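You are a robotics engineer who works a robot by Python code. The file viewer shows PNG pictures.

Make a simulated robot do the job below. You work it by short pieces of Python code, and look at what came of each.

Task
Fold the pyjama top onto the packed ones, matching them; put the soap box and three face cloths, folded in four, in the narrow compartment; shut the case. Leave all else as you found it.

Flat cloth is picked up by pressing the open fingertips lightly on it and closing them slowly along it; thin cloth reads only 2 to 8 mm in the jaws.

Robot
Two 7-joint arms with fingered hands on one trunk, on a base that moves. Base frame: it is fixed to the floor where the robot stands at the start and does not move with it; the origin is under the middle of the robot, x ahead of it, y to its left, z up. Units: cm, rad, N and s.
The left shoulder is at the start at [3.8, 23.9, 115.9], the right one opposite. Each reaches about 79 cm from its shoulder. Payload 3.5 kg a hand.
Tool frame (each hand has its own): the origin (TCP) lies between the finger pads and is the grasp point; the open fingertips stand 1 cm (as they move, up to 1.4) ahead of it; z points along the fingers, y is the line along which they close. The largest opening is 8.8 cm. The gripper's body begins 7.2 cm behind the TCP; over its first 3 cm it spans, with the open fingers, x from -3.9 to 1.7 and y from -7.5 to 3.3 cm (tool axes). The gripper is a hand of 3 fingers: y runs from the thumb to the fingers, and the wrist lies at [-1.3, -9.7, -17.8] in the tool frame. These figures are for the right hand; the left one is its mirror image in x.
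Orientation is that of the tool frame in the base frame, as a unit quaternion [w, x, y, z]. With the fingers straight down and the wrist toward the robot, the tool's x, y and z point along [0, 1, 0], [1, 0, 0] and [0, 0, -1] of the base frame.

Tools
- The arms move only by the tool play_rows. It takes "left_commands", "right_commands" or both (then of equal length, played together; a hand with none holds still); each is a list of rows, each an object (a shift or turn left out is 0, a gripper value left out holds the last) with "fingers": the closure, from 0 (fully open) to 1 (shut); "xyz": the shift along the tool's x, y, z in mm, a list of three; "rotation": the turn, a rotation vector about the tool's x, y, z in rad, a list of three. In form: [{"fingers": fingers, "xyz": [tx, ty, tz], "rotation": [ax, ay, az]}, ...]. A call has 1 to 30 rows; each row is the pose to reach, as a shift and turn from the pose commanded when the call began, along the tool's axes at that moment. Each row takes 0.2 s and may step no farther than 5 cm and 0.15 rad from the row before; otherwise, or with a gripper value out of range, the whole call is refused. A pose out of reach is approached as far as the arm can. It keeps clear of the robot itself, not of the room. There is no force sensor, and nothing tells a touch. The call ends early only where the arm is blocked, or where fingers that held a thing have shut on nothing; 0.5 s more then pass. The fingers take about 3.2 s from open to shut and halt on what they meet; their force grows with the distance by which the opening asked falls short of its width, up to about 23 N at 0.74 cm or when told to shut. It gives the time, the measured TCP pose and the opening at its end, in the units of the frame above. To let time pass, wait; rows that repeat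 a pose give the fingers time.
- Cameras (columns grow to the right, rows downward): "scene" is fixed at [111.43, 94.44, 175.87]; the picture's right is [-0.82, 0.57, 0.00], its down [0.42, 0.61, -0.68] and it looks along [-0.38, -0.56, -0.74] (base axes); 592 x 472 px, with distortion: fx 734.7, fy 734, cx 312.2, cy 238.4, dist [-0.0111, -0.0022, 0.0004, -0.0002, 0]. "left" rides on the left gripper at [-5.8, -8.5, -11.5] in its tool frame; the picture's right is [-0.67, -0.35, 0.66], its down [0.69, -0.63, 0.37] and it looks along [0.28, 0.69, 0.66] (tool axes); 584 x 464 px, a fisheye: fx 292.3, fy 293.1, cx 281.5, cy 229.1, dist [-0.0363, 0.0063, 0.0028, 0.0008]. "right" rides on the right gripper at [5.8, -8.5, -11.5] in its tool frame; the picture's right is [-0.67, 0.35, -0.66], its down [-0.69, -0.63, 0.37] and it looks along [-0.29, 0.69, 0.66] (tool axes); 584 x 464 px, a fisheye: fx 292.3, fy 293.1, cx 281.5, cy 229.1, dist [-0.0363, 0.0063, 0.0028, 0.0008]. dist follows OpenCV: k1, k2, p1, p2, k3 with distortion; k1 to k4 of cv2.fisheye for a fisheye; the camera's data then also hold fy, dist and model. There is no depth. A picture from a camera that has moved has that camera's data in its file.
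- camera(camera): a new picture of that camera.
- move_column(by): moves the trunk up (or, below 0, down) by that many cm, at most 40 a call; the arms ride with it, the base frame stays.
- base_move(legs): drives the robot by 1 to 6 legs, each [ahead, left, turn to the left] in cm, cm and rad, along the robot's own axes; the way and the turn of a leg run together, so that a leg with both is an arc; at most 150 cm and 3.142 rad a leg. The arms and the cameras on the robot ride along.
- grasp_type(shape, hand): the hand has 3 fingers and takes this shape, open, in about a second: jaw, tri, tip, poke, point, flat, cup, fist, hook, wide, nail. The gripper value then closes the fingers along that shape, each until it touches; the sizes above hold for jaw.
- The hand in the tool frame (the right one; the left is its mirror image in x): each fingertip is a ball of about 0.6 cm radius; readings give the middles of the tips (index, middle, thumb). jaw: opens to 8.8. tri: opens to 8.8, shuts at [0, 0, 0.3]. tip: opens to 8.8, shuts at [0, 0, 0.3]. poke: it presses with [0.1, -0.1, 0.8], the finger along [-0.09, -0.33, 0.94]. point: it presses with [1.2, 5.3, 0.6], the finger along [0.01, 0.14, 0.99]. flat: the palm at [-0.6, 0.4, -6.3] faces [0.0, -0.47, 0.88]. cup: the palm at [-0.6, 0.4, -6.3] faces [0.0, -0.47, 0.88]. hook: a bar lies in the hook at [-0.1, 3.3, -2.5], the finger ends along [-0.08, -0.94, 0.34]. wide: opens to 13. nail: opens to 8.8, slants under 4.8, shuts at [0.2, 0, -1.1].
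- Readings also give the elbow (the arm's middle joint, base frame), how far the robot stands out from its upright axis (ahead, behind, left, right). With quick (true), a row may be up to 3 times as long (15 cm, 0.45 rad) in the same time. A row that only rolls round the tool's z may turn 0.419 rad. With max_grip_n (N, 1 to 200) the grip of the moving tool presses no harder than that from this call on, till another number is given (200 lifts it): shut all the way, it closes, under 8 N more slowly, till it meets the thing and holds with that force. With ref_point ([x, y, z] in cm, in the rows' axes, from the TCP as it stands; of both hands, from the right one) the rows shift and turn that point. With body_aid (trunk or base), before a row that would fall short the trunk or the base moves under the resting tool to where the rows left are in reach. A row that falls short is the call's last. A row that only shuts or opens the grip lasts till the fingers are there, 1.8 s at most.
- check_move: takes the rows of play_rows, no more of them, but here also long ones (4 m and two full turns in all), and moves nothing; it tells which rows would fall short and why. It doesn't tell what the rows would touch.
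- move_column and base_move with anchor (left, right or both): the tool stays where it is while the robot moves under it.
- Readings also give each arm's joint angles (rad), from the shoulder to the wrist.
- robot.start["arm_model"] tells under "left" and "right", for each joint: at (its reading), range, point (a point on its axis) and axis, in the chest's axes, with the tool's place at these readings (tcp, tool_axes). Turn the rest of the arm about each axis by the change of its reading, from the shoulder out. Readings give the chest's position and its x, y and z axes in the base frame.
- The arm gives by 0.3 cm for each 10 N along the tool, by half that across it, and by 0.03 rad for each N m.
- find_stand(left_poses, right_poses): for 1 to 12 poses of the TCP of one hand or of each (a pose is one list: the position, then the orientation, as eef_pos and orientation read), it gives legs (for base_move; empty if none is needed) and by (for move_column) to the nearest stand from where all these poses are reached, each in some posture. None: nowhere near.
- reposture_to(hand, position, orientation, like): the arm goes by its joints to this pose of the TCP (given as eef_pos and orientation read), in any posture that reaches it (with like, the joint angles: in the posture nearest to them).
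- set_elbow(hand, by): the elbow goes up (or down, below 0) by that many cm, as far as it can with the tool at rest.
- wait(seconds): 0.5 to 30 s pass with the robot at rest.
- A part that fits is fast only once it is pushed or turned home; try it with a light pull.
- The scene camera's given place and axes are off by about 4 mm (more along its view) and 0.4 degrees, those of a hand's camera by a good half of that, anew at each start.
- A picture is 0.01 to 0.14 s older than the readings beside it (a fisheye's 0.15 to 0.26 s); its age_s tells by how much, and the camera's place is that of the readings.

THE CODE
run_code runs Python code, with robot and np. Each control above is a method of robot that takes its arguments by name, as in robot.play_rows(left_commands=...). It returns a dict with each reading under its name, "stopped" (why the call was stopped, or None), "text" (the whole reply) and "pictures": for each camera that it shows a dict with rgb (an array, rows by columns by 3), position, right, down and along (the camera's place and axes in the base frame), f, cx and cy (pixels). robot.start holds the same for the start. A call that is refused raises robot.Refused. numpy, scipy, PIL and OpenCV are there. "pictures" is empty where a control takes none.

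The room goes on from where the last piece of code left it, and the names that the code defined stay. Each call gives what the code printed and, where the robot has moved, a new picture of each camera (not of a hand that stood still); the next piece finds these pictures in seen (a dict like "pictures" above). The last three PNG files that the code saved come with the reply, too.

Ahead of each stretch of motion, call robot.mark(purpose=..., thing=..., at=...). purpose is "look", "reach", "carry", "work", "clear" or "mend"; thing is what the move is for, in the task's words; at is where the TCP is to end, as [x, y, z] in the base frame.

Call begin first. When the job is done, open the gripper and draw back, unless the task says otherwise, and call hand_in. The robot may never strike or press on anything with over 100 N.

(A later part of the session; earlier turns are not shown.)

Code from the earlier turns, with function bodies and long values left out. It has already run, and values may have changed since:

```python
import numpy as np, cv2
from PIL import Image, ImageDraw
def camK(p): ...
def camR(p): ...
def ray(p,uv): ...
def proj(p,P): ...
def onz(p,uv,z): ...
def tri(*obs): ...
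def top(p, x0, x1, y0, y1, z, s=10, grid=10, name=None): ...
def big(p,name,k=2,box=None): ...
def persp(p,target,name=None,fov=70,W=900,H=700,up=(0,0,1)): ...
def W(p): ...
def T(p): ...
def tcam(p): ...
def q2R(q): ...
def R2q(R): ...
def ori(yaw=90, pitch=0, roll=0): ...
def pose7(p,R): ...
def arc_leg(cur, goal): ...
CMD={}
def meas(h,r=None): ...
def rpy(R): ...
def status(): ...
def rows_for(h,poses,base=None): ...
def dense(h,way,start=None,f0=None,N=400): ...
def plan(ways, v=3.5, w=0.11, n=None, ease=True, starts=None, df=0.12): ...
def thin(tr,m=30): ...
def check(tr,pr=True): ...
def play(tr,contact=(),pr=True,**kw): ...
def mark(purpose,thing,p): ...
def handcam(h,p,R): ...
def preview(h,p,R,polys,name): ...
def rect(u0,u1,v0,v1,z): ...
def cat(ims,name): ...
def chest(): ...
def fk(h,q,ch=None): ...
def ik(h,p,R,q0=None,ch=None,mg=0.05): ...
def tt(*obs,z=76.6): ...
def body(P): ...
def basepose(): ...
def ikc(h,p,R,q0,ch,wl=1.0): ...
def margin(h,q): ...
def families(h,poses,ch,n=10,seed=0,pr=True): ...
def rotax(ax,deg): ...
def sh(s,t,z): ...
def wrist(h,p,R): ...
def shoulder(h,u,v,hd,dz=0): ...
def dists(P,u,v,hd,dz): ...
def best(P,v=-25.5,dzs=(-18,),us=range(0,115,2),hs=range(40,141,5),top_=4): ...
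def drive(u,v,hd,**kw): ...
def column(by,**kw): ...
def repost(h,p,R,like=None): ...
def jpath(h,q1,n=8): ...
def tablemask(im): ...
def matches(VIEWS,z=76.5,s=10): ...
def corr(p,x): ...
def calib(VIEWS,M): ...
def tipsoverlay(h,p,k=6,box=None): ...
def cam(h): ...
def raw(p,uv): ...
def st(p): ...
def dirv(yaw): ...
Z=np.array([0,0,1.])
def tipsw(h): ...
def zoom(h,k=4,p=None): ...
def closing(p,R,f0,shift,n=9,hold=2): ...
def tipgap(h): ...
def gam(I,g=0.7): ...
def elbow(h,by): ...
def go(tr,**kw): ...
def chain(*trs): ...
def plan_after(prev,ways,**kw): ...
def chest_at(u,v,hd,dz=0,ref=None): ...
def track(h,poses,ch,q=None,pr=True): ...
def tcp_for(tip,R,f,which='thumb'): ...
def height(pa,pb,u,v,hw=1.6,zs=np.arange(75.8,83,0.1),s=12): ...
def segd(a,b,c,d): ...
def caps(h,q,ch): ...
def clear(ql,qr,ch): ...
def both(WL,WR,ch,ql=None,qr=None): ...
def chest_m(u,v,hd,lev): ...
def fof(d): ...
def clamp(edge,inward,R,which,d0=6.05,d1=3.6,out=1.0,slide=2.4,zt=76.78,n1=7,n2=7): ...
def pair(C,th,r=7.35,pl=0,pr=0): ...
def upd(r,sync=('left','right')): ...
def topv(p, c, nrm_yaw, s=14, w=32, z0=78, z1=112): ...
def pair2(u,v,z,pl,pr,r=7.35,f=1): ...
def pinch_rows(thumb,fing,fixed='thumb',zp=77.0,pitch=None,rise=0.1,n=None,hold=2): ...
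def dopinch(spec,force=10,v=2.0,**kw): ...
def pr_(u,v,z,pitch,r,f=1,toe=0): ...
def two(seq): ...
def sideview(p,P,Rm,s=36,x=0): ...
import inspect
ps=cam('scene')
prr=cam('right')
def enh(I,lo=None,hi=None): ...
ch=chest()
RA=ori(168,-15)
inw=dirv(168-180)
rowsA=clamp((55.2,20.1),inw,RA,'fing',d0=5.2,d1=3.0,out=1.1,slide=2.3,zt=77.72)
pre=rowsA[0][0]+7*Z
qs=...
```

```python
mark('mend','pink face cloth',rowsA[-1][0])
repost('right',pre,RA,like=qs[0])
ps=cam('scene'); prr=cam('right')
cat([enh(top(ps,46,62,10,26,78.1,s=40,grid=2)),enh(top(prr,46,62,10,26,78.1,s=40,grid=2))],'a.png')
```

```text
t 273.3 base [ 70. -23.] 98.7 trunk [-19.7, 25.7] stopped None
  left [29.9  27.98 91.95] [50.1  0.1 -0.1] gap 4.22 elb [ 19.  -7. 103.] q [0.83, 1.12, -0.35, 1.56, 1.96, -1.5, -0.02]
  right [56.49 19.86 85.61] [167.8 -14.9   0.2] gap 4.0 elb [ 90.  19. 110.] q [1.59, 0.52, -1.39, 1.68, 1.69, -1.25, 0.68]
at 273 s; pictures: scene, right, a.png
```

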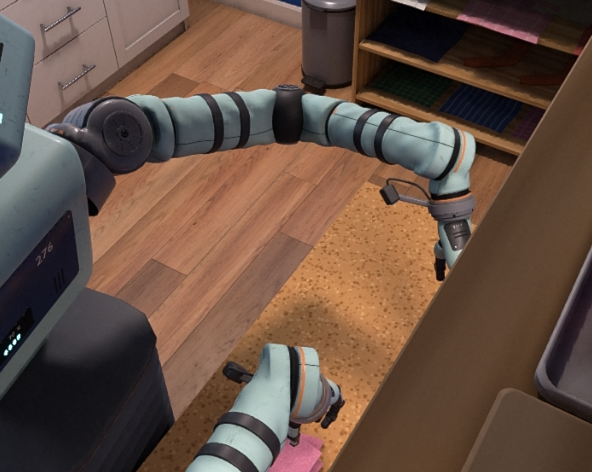

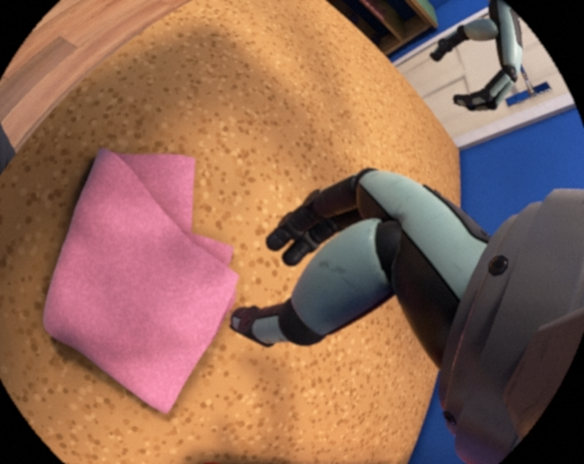

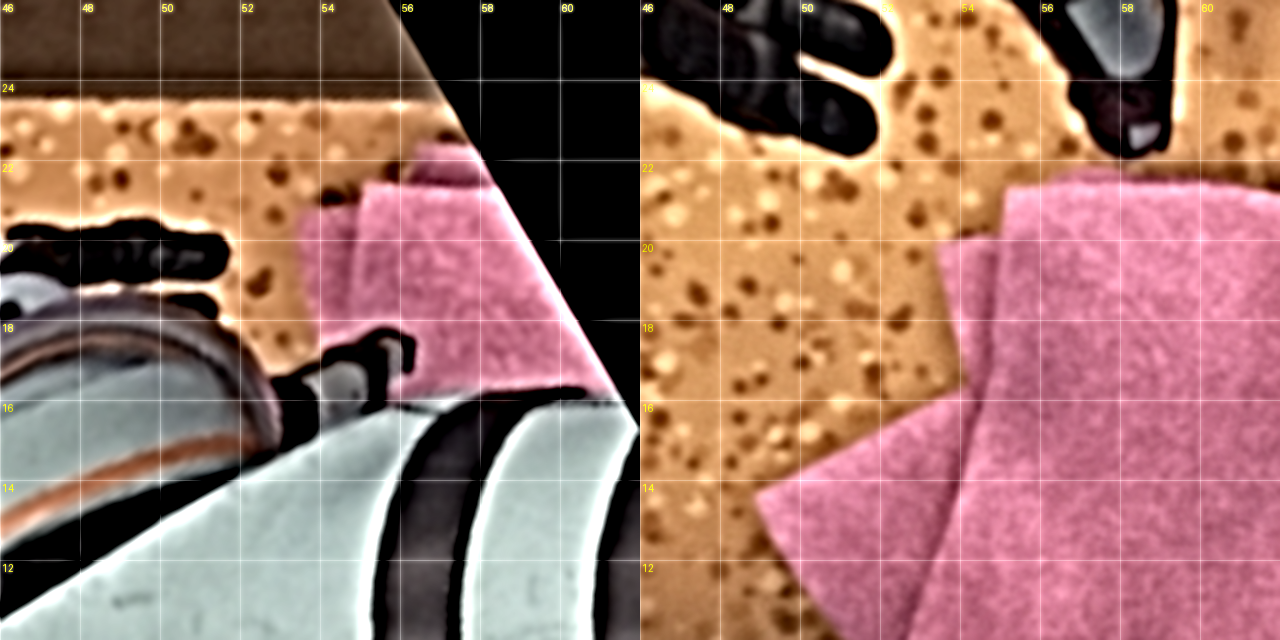

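```python
rowsA=clamp((54.95,19.9),inw,RA,'fing',d0=5.2,d1=3.0,out=1.1,slide=2.3,zt=77.72)
tr=plan({'right':[(rowsA[0][0]+2*Z,RA,rowsA[0][2]),rowsA[0]]},v=2.0)
tr=chain(tr,{'right':[rowsA[0]]+rowsA+[rowsA[-1]]*2})
go(tr,contact=('right',),max_grip_n=10)
print(tipgap('right'),tipsw('right'))
zoom('right',4).save('a.png')
```

```text
t 278.6 base [ 70. -23.] 98.7 trunk [-19.7, 25.7] stopped None
  left [29.91 27.97 91.94] [50.1  0.1 -0.1] gap 4.22 elb [ 19.  -7. 103.] q [0.83, 1.12, -0.35, 1.56, 1.95, -1.5, -0.02]
  right [57.52 19.31 78.36] [167.8 -15.3  -0.2] gap 0.78 elb [ 90.  18. 105.] q [1.46, 0.48, -1.46, 1.64, 1.51, -1.17, 0.65]
[1.54 1.82] [[56.73, 18.96, 77.86], [56.92, 20.31, 77.92], [58.15, 19.07, 78.44]]
at 279 s; pictures: scene, right, a.png
```

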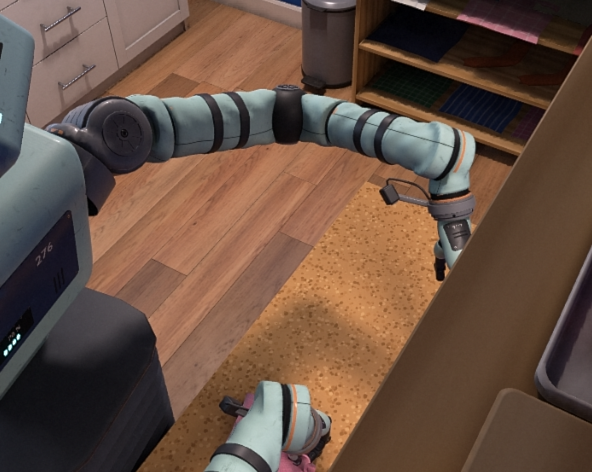

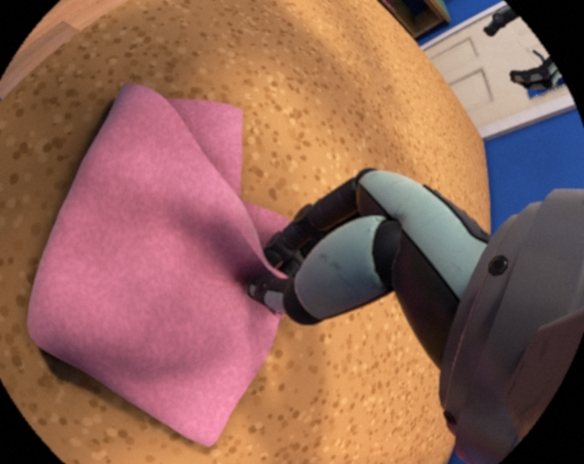

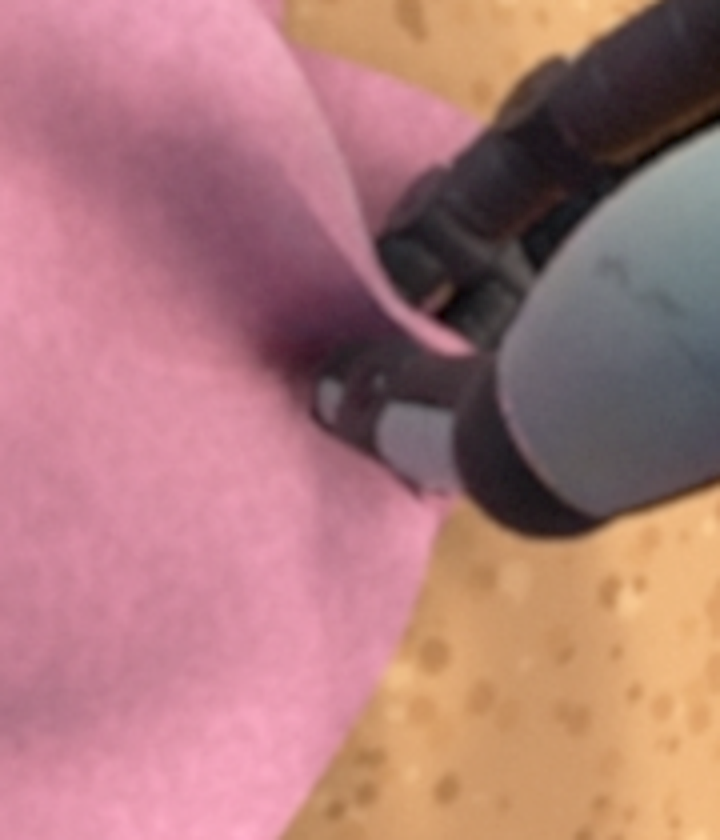

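```python
mark('mend','pink face cloth',(63,12,88))
tr=plan({'right':[([58,18.5,82],ori(165,-10),1),([60.5,15,86.5],ori(155,-5),1),([63,12,88],ori(148,0),1)],
         'left':[([36,22,91],ori(42,0),0.55),([44,15.5,88],ori(34,0),0.6),([49.5,12.3,84],ori(28,0),0.62)]},v=3)
go(tr,contact=('right',))
ps=cam('scene'); prr=cam('right'); pl=cam('left')
cat([enh(top(ps,42,62,4,24,76.7,s=30,grid=2)),enh(top(pl,42,62,4,24,76.7,s=30,grid=2))],'a.png')
```

```text
t 281.2 base [ 70. -23.] 98.7 trunk [-19.7, 25.7] stopped None
  left [49.49 12.2  84.02] [27.9 -0.3  0. ] gap 3.4 elb [ 20. -11.  96.] q [0.55, 1.0, -0.51, 2.28, 1.62, -1.42, 0.2]
  right [63.08 12.   88.01] [ 1.483e+02 -1.000e-01 -1.000e-01] gap 0.55 elb [ 99.  18. 108.] q [1.46, 0.77, -1.38, 2.35, 1.16, -1.43, 1.57]
at 281 s; pictures: scene, right, left, a.png
```

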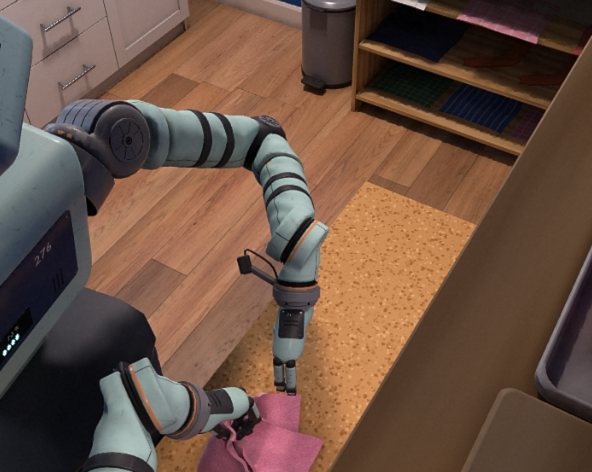

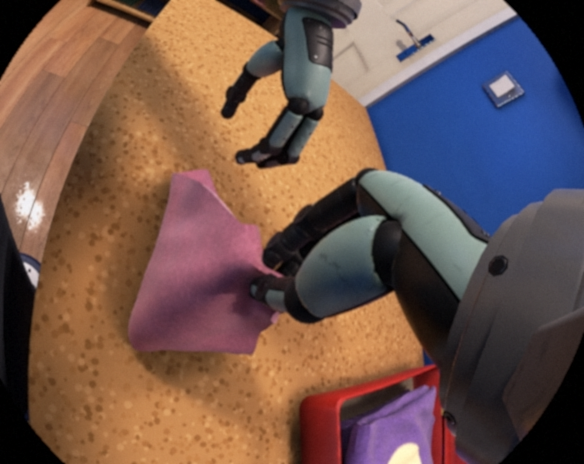

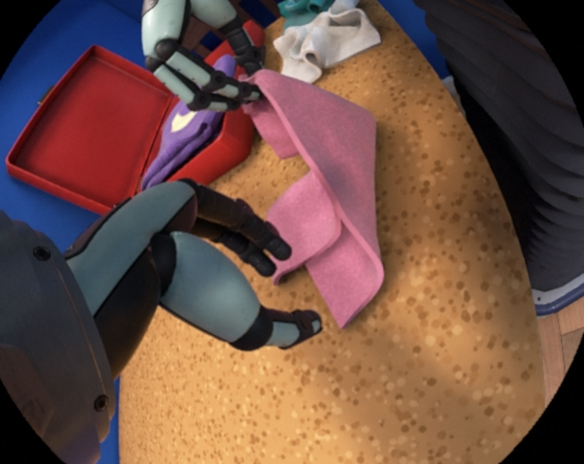

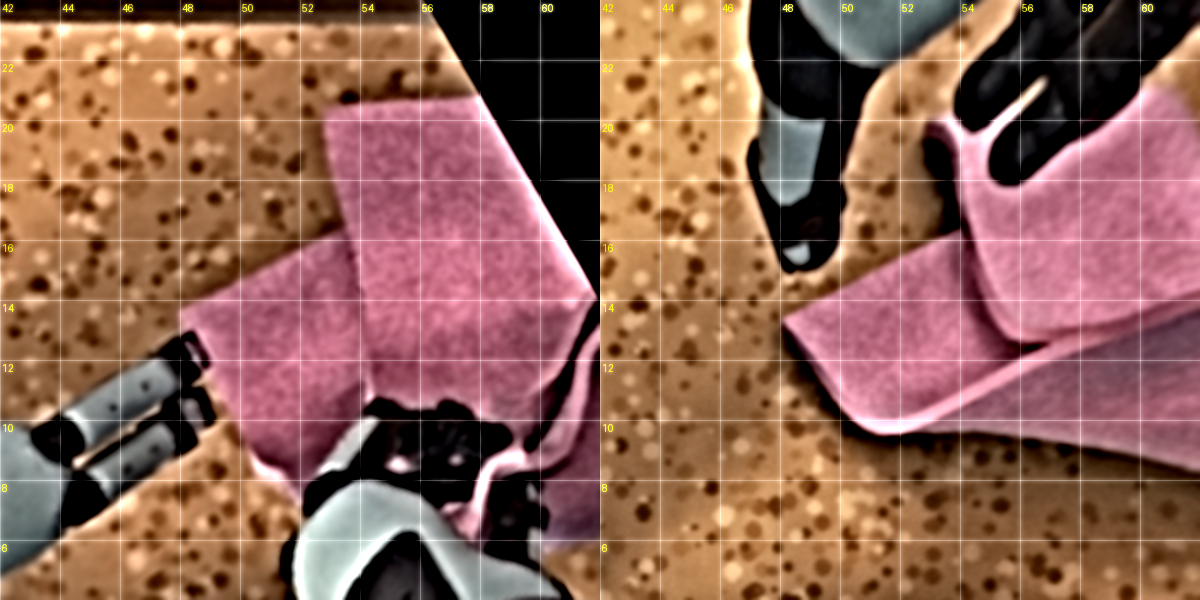

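```python
mark('mend','pink face cloth',(51,13,77.1))
dopinch({'left':dict(thumb=(48.2,11.45),fing=(52.0,13.65),fixed='fing',zp=77.05)},n=9)
```

```text
t 285.2 base [ 70. -23.] 98.7 trunk [-19.7, 25.7] stopped None
  left [51.14 13.15 77.17] [29.9  2.2 -0.1] gap 1.0 elb [ 24. -13.  91.] q [0.43, 0.83, -0.56, 2.14, 1.41, -1.3, 0.05]
  right [63.08 12.   88.  ] [ 1.483e+02 -2.000e-01 -1.000e-01] gap 0.55 elb [ 99.  18. 109.] q [1.46, 0.77, -1.38, 2.35, 1.16, -1.43, 1.56]
left gap 1.0 [1.61 1.66] [[52.25, 13.17, 76.97], [51.33, 14.22, 76.97], [50.72, 12.67, 77.07]]
at 285 s; pictures: scene, left, z.png
```

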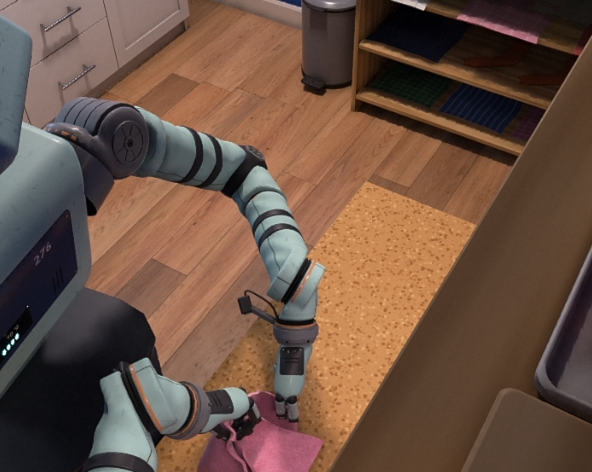

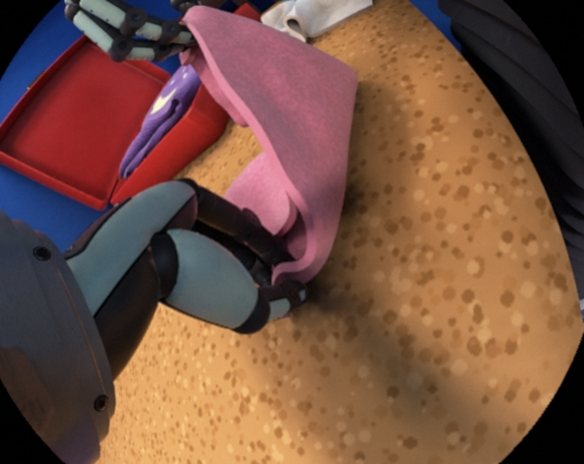

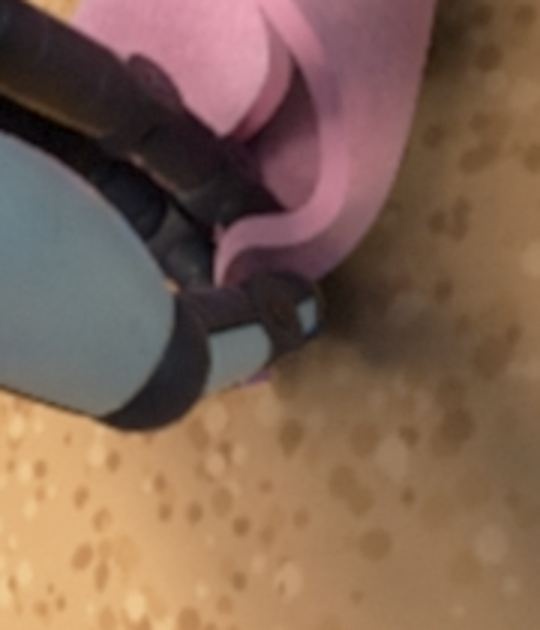

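```python
mark('mend','pink face cloth',(53,36,103))
L=[([50.5,14,84],ori(34,2),1),([47.5,19,93],ori(52,5),1),([44.5,27,100],ori(74,10),1),([43,36,103],ori(90,18),1)]
Rr=[([63,13.5,90],ori(146,0),1),([63,19,95],ori(128,5),1),([63,27,100.5],ori(106,10),1),([63,36,103],ori(90,18),1)]
tr=plan({'left':L,'right':Rr},v=3)
go(tr,contact=('left','right'))
pl=cam('left'); prr=cam('right')
cat([gam(Image.fromarray(pl['rgb'])),gam(Image.fromarray(prr['rgb']))],'a.png')
```

```text
t 288.7 base [ 70. -23.] 98.7 trunk [-19.7, 25.7] stopped None
  left [ 43.    36.03 102.96] [89.8 17.8 -0.1] gap 0.89 elb [ 25.   2. 104.] q [1.13, 0.87, -0.5, 1.85, 1.18, -1.65, 1.22]
  right [ 62.89  35.97 103.07] [90.4 18.  -0.2] gap 0.55 elb [ 93.  19. 119.] q [1.83, 0.69, -1.35, 1.75, 1.39, -1.89, 2.24]
at 289 s; pictures: scene, right, left, a.png
```

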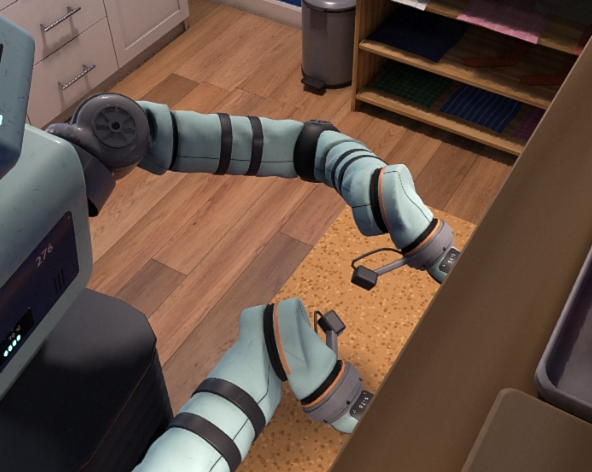

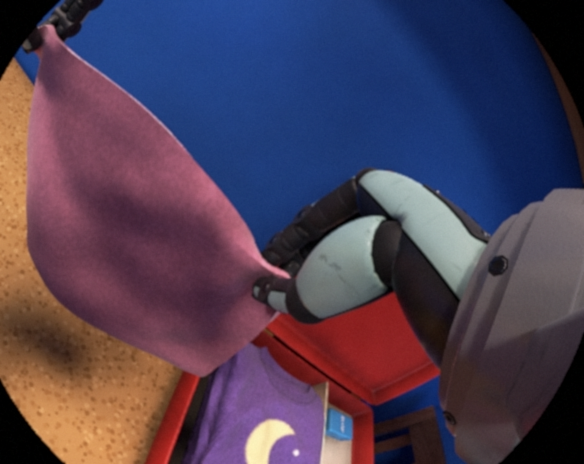

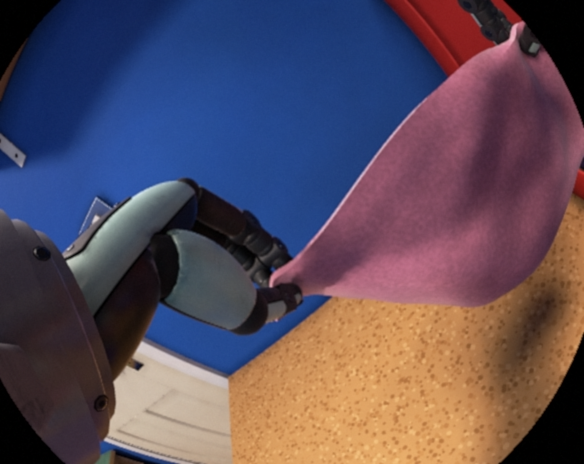

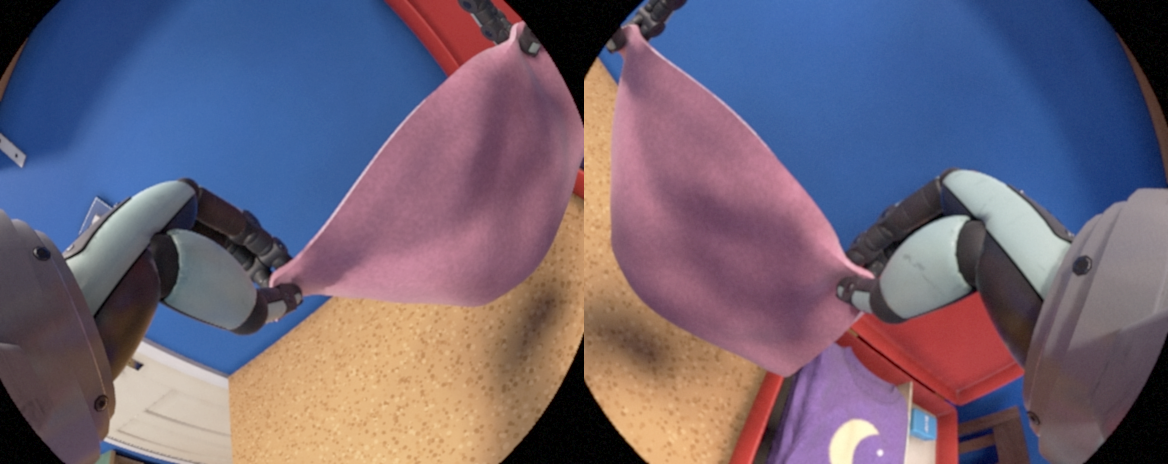

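```python
mark('work','pink face cloth',(53,17,84))
r=10.5
seq=[pr_(53,42,100.5,25,r),pr_(53,39.5,97,25,r),pr_(53,31.5,91,22,r),pr_(53,23.5,86.5,15,r),pr_(53,17.5,84,8,r)]
tr=plan(two(seq),v=2.8)
go(tr,contact=('left','right'))
pl=cam('left'); prr=cam('right')
cat([top(pl,36,70,14,44,76.5,s=20,grid=2),top(prr,36,70,14,44,76.5,s=20,grid=2)],'a.png')
```

```text
t 292.1 base [ 70. -23.] 98.7 trunk [-19.7, 25.7] stopped None
  left [42.44 17.52 83.96] [89.7  8.4 -0.4] gap 0.89 elb [ 21. -14.  95.] q [0.42, 0.98, -0.5, 2.37, 0.86, -1.57, 1.37]
  right [63.48 17.45 84.04] [90.3  8.3 -0.1] gap 0.59 elb [ 90.  18. 106.] q [1.5, 0.46, -1.56, 2.13, 1.44, -2.34, 2.99]
at 292 s; pictures: scene, right, left, a.png
```

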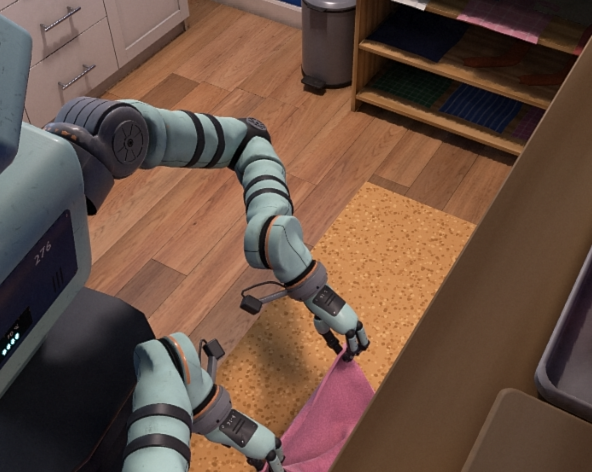

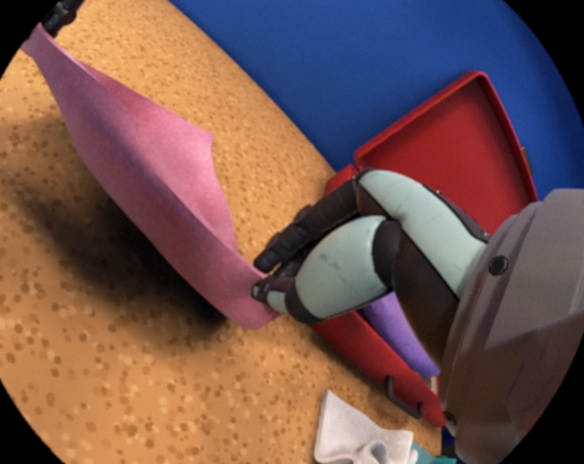

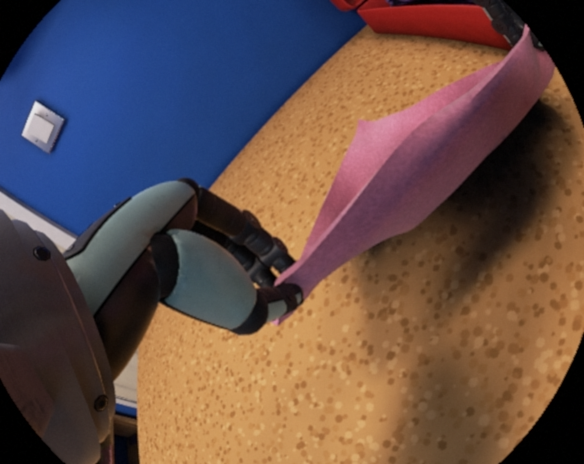

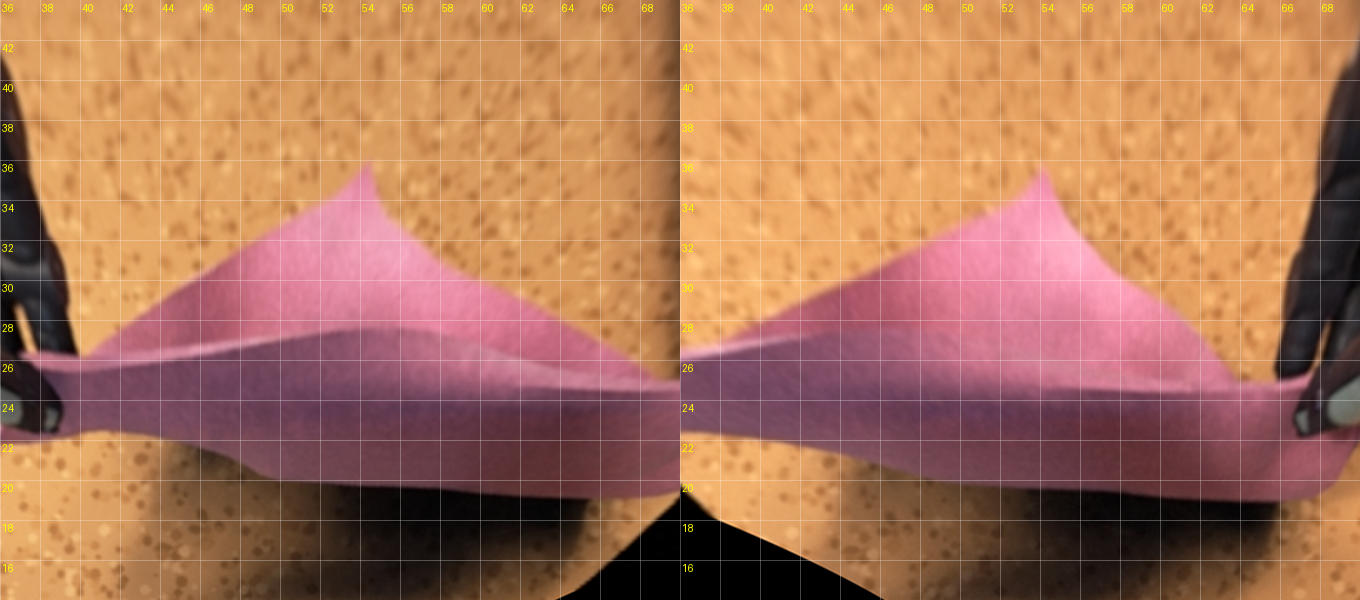

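```python
ps=cam('scene')
a=persp(pl,[53,25,78],None,60,900,700); b=persp(prr,[53,25,78],None,60,900,700)
cat([enh(a),enh(b)],'a.png')
enh(Image.fromarray(ps['rgb']).crop((250,320,410,472)).resize((960,912),Image.BICUBIC)).save('b.png')
```

```text
Traceback (most recent call last):
  File "code108", line 3, in <module>
    cat([enh(a),enh(b)],'a.png')
         ~~~^^^
  File "code99", line 7, in enh
    a=np.array(I).astype(np.float32); g=a.mean(2); b=cv2.GaussianBlur(g,(0,0),2)-cv2.GaussianBlur(g,(0,0),14)
TypeError: float() argument must be a string or a real number, not 'dict'
at 292 s; pictures: none, as the robot has not moved
```

```python
def pv(p,t,fov=60,W_=900,H_=700): return Image.fromarray(persp(p,t,None,fov,W_,H_)['rgb'])
cat([enh(pv(pl,[53,25,78],65)),enh(pv(prr,[53,25,78],65))],'a.png')
enh(Image.fromarray(ps['rgb']).crop((250,320,410,472)).resize((960,912),Image.BICUBIC)).save('b.png')
```

```text
at 292 s; pictures: a.png, b.png
```

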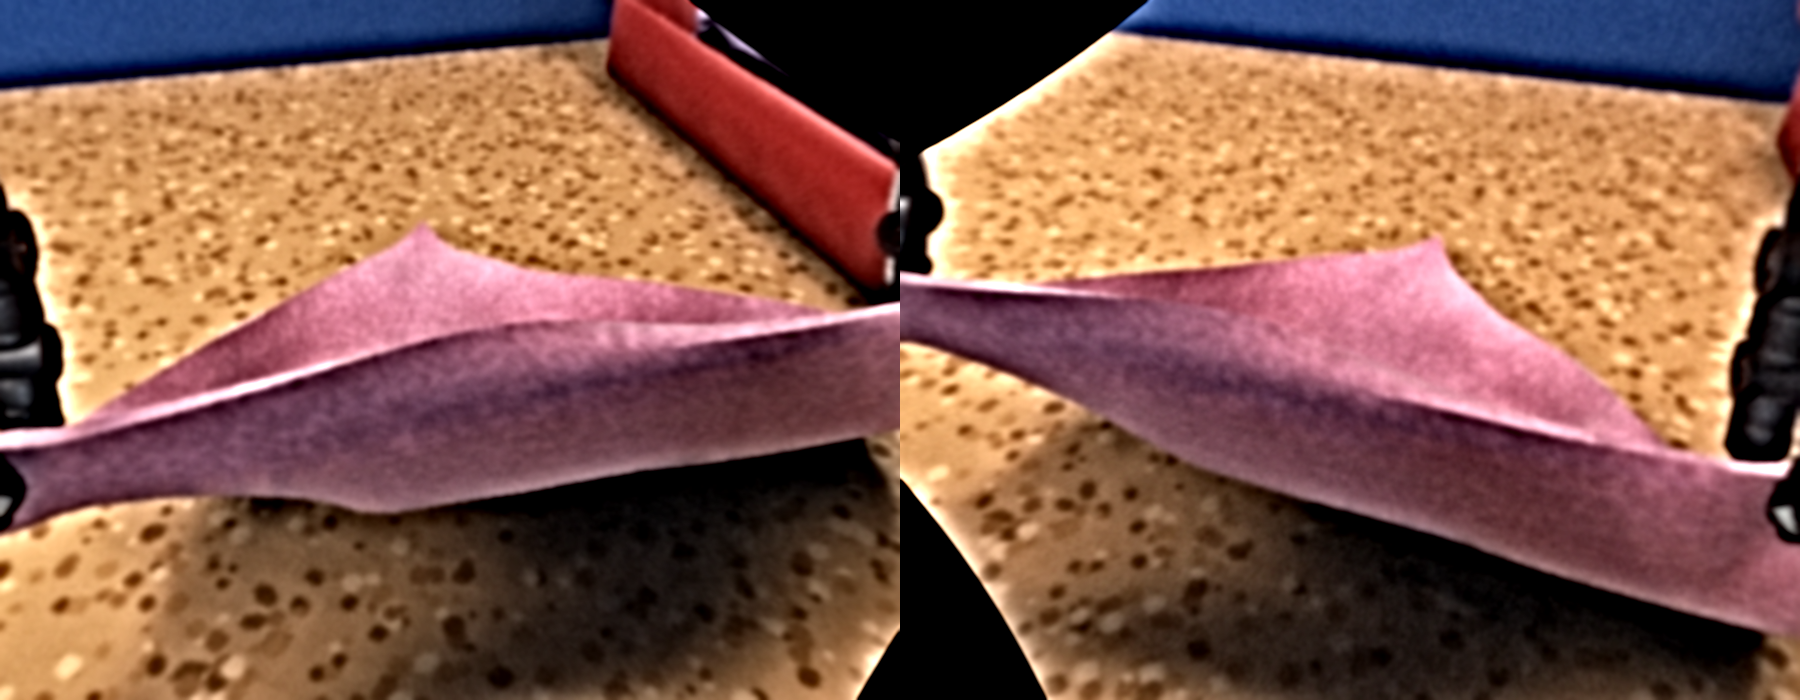

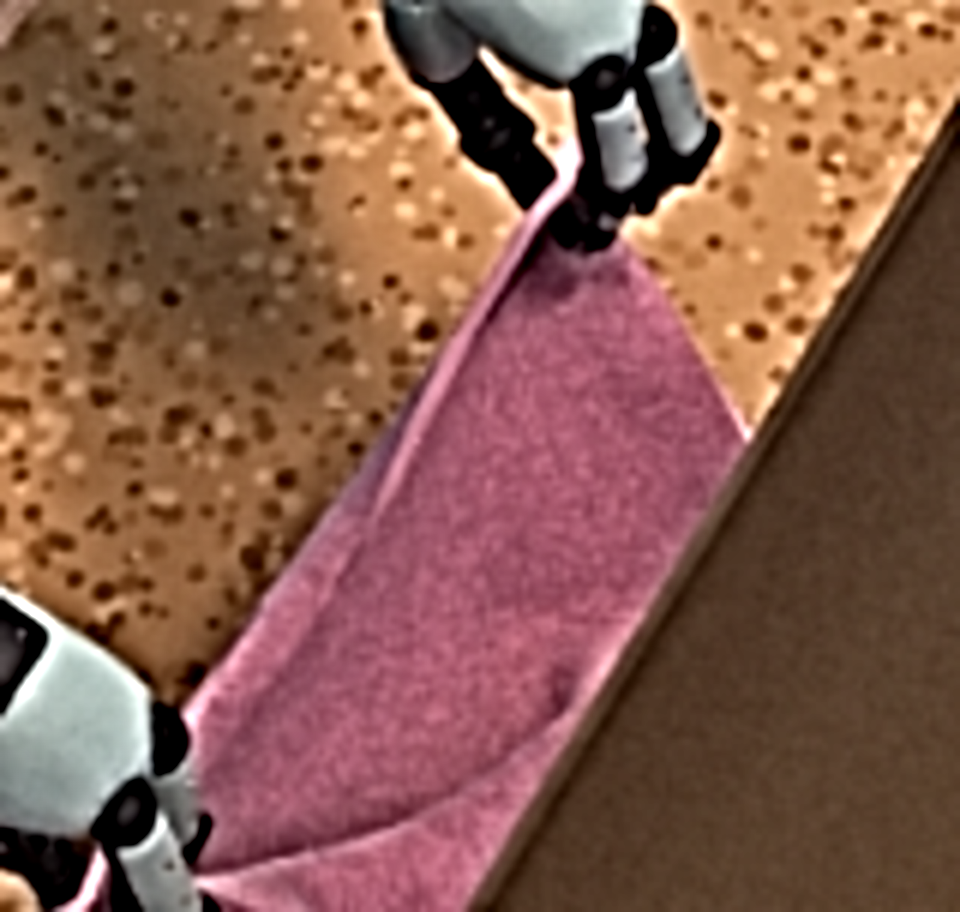

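```python
P,_=meas('right')
cat([gam(pv(pl,P,28,700,700),0.6),gam(pv(prr,P,40,700,700),0.6),gam(pv(ps,P,7,700,700),0.6)],'a.png')
print(tipgap('right'),tipsw('right'))
```

```text
[1.42 1.73] [[63.11, 18.19, 83.77], [64.41, 18.3, 83.8], [63.51, 16.82, 83.78]]
at 292 s; pictures: none, as the robot has not moved
```

View a.png

```text
The path a.png is not an absolute path, it should start with `/`. Maybe you meant /a.png?
```

```python
cat([gam(pv(pl,P,28,700,700),0.6),gam(pv(prr,P,40,700,700),0.6),gam(pv(ps,P,7,700,700),0.6)],'g.png')
import os; print(os.getcwd(), os.listdir('.'))
```

```text
/workdir/runs/start0 ['now.json', '.link', 's_left.png', 'lib3.py', '.new', 'a.png', 'g.png', 'lib4.py', '.mark', 'c.png', '.shown', 's_scene.png', 'z.png', 'lib.py', 'lib2.py', 'printed.txt', 'lib5.py', 'pics', 's_right.png', 'b.png']
at 292 s; pictures: none, as the robot has not moved
```

View /workdir/runs/start0/g.png

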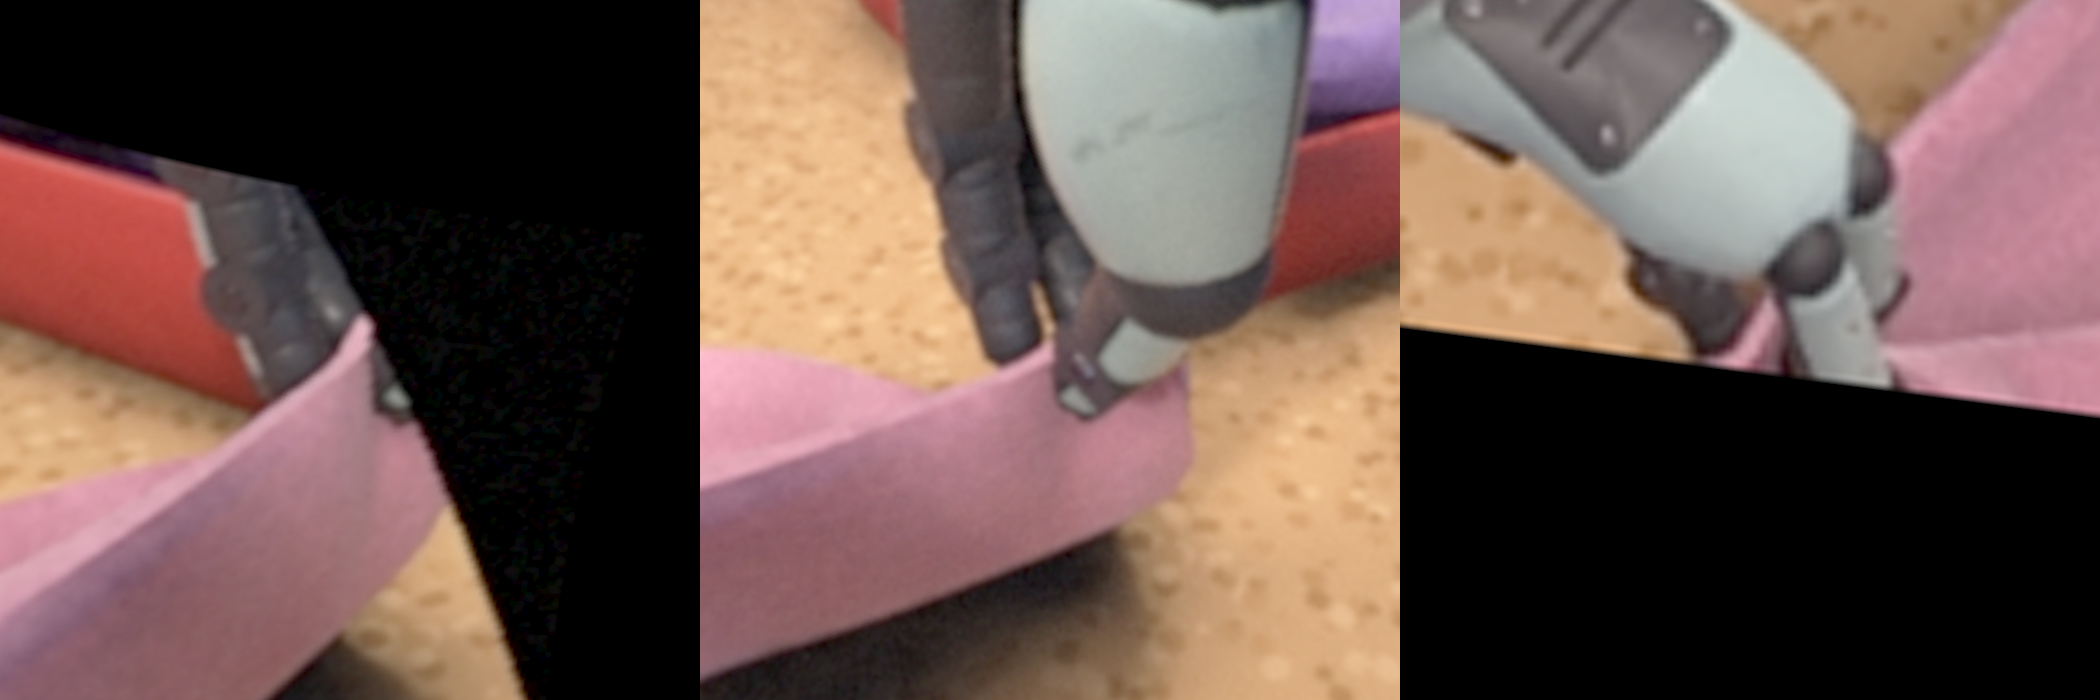

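```python
seq=[pr_(53,15,81.8,4,r,toe=8),pr_(53,12.3,78.8,2,r,toe=18)]
tr=plan(two(seq),v=2.0)
res=check(tr)
ch=chest()
both([(p,R) for p,R,f in tr['left']],[(p,R) for p,R,f in tr['right']],ch);
```

```text
check: every row is in reach | left fingertips at the last pose, as now bent (base frame): [[76.1, 43.1, 78.5], [74.7, 42.7, 78.7], [75.7, 41.6, 78.7]] | right fingertips at the last pose, as now bent (base frame): [[94.0, 51.3, 78.6], [94.9, 52.2, 78.6], [95.3, 50.6, 78.7]]
  left [0.35, 0.88, -0.4, 2.36, 0.89, -1.61, 1.24] err 0.0 mg 0.16 elb [22.0, -15.0, 92.0] wr [41.0, 5.0, 100.0]
  left [0.29, 0.83, -0.34, 2.35, 0.92, -1.61, 1.11] err 0.0 mg 0.16 elb [23.0, -17.0, 91.0] wr [40.0, 5.0, 99.0]
  left [0.23, 0.8, -0.3, 2.35, 0.96, -1.58, 0.97] err 0.0 mg 0.16 elb [24.0, -18.0, 90.0] wr [40.0, 4.0, 99.0]
  left [0.17, 0.78, -0.27, 2.34, 0.99, -1.53, 0.84] err 0.0 mg 0.17 elb [24.0, -20.0, 89.0] wr [39.0, 4.0, 98.0]
  left [0.13, 0.76, -0.25, 2.33, 1.01, -1.5, 0.73] err 0.0 mg 0.18 elb [25.0, -21.0, 89.0] wr [38.0, 3.0, 97.0]
  left [0.11, 0.74, -0.23, 2.33, 1.02, -1.49, 0.66] err 0.0 mg 0.19 elb [25.0, -22.0, 89.0] wr [38.0, 3.0, 96.0]
  right [1.4, 0.46, -1.49, 2.12, 1.39, -2.38, 2.91] err 0.0 mg 0.09 elb [91.0, 18.0, 103.0] wr [65.0, 5.0, 100.0]
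  right [1.19, 0.44, -1.35, 2.14, 1.29, -2.46, 2.74] err 0.0 mg 0.26 elb [92.0, 15.0, 98.0] wr [66.0, 5.0, 99.0]
  right [0.59, 0.16, -0.93, 2.14, 0.71, -2.44, 1.95] err 0.0 mg 0.37 elb [91.0, 1.0, 84.0] wr [66.0, 4.0, 99.0]
  right [0.41, 0.06, -0.85, 2.15, 0.45, -2.24, 1.57] err 0.0 mg 0.36 elb [90.0, -4.0, 82.0] wr [67.0, 4.0, 98.0]
  right [0.37, 0.08, -0.86, 2.16, 0.42, -2.16, 1.48] err 0.0 mg 0.35 elb [91.0, -5.0, 82.0] wr [68.0, 3.0, 97.0]
  right [0.35, 0.09, -0.86, 2.16, 0.42, -2.13, 1.45] err 0.0 mg 0.35 elb [91.0, -6.0, 82.0] wr [68.0, 3.0, 96.0]
  clear [(np.float64(5.9), 'cam', 'cam'), (np.float64(7.0), 'cam', 'cam'), (np.float64(8.4), 'cam', 'cam'), (np.float64(9.8), 'cam', 'cam'), (np.float64(10.9), 'cam', 'cam'), (np.float64(11.5), 'cam', 'cam')]
at 292 s; pictures: scene
```

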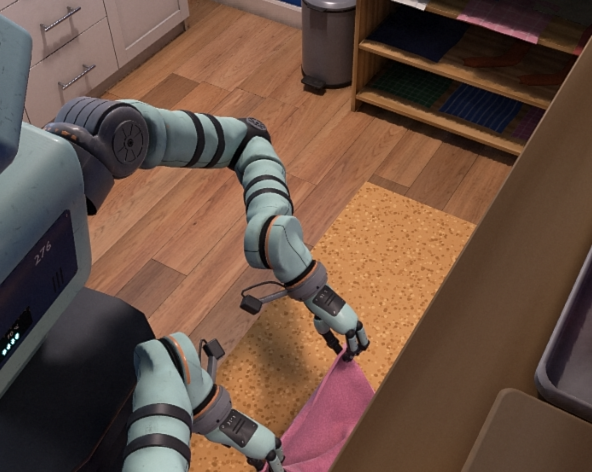

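```python
mark('work','pink face cloth',(53,12.3,78.8))
tr=plan({'left':[([42.5,15,81.8],ori(82,4),1),([42.5,12.3,78.6],ori(74,2),1)],
         'right':[([63.5,15,81.8],ori(110,4),1),([63.5,12.3,78.8],ori(122,2),1)]},v=2.0)
go(tr,contact=('left','right'))
ps=cam('scene');pl=cam('left'); prr=cam('right')
cat([enh(top(pl,36,70,6,38,76.6,s=18,grid=2)),enh(top(prr,36,70,6,38,76.6,s=18,grid=2))],'a.png')
enh(top(ps,36,70,6,26,76.8,s=24,grid=2)).save('b.png')
```

```text
t 294.1 base [ 70. -23.] 98.7 trunk [-19.7, 25.7] stopped None
  left [42.48 12.32 78.59] [73.8  2.2 -0.4] gap 0.89 elb [ 19. -18.  97.] q [0.27, 1.11, -0.54, 2.35, 0.88, -1.22, 1.0]
  right [63.52 12.24 78.82] [122.3   2.   -0.2] gap 0.55 elb [ 95.  18. 103.] q [1.36, 0.58, -1.65, 2.24, 0.9, -1.75, 2.25]
at 294 s; pictures: scene, right, left, a.png, b.png
```

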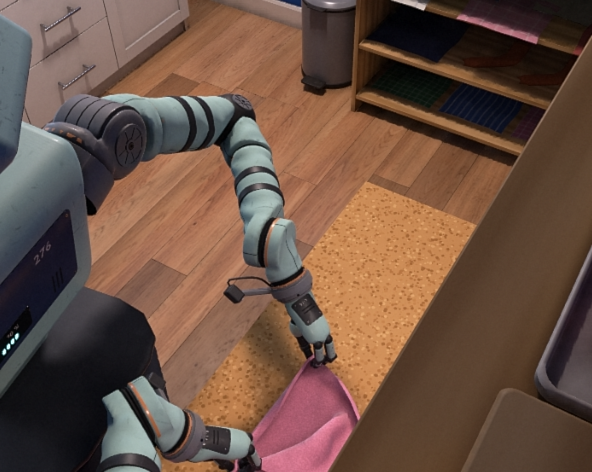

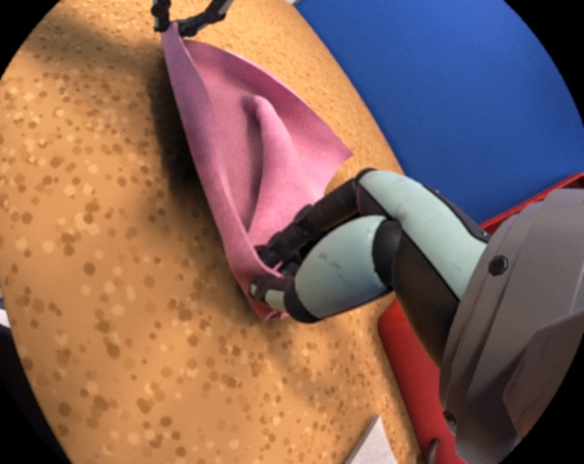

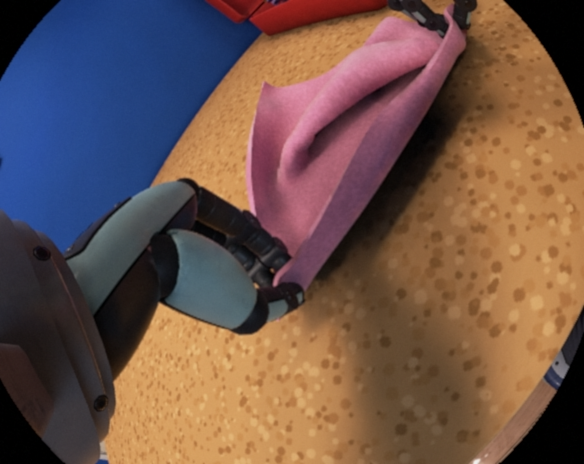

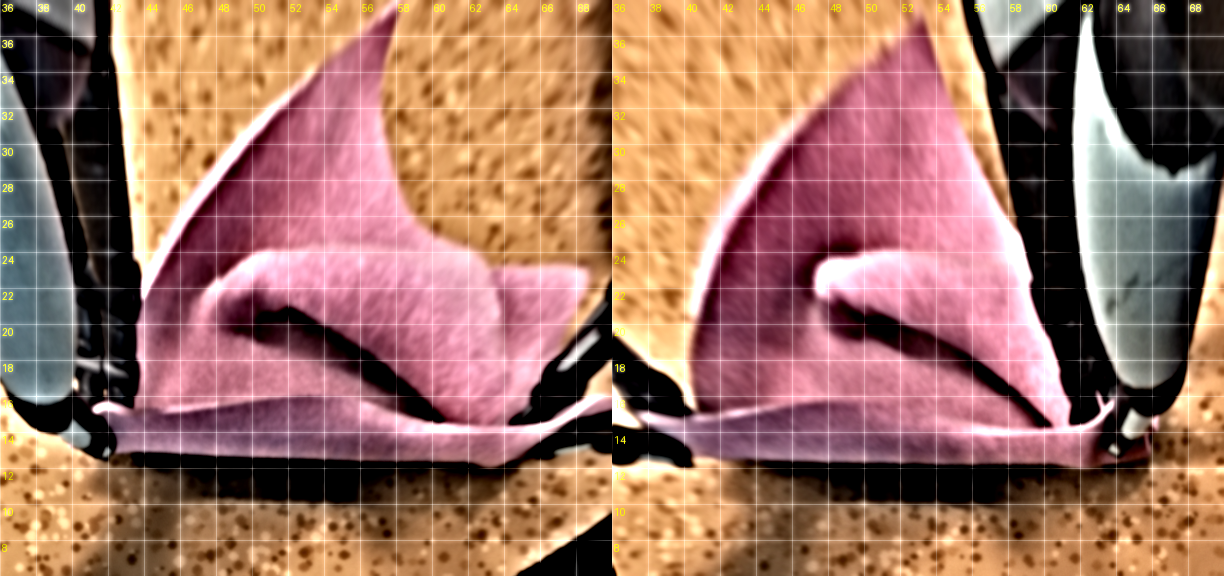

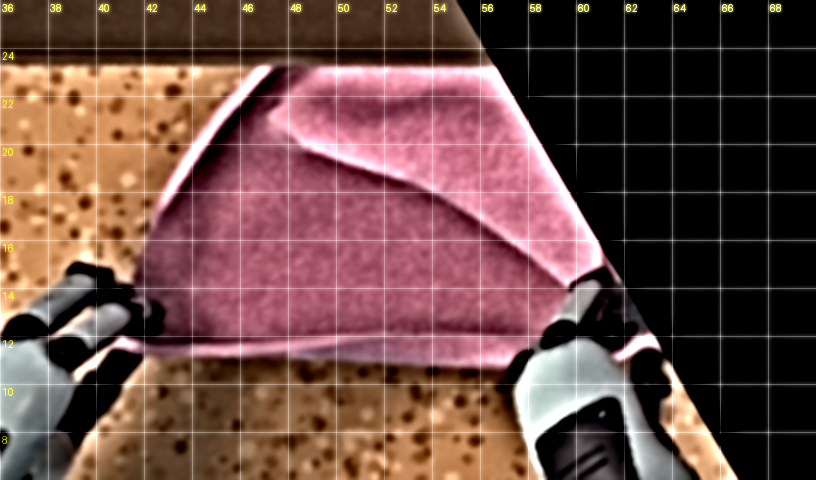

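```python
print('C',tri((pl,np.array([265,82.])),(prr,np.array([353,154.]))))
mark('reach','pink face cloth',(50,24,87))
P=CMD['left'][0].copy(); Rl=ori(74,2)
t1={'left':[(P,Rl,0.88),(P+0.2*Z,Rl,0.76),(P+0.8*Z,Rl,0.64)]}
tr=chain(t1,plan_after(t1,{'left':[(P+5*Z,ori(72,2),0.56),([46,19,87],ori(55,0),0.56)]},v=3))
go(tr,contact=('left',))
ps=cam('scene');pl=cam('left'); prr=cam('right')
cat([enh(top(pl,36,70,6,38,77.6,s=18,grid=2)),enh(top(prr,36,70,6,38,77.6,s=18,grid=2))],'a.png')
```

```text
C (array([55.43, 29.73, 79.36]), [0.04, 0.04])
t 296.3 base [ 70. -23.] 98.7 trunk [-19.7, 25.7] stopped None
  left [45.97 19.   87.  ] [54.5 -0.2 -0.4] gap 3.74 elb [ 19.  -8. 101.] q [0.75, 1.12, -0.62, 2.19, 1.44, -1.31, 0.68]
  right [63.59 12.31 78.82] [122.4   2.1  -0.2] gap 0.55 elb [ 95.  18. 103.] q [1.36, 0.58, -1.65, 2.24, 0.9, -1.75, 2.25]
at 296 s; pictures: scene, left, a.png
```

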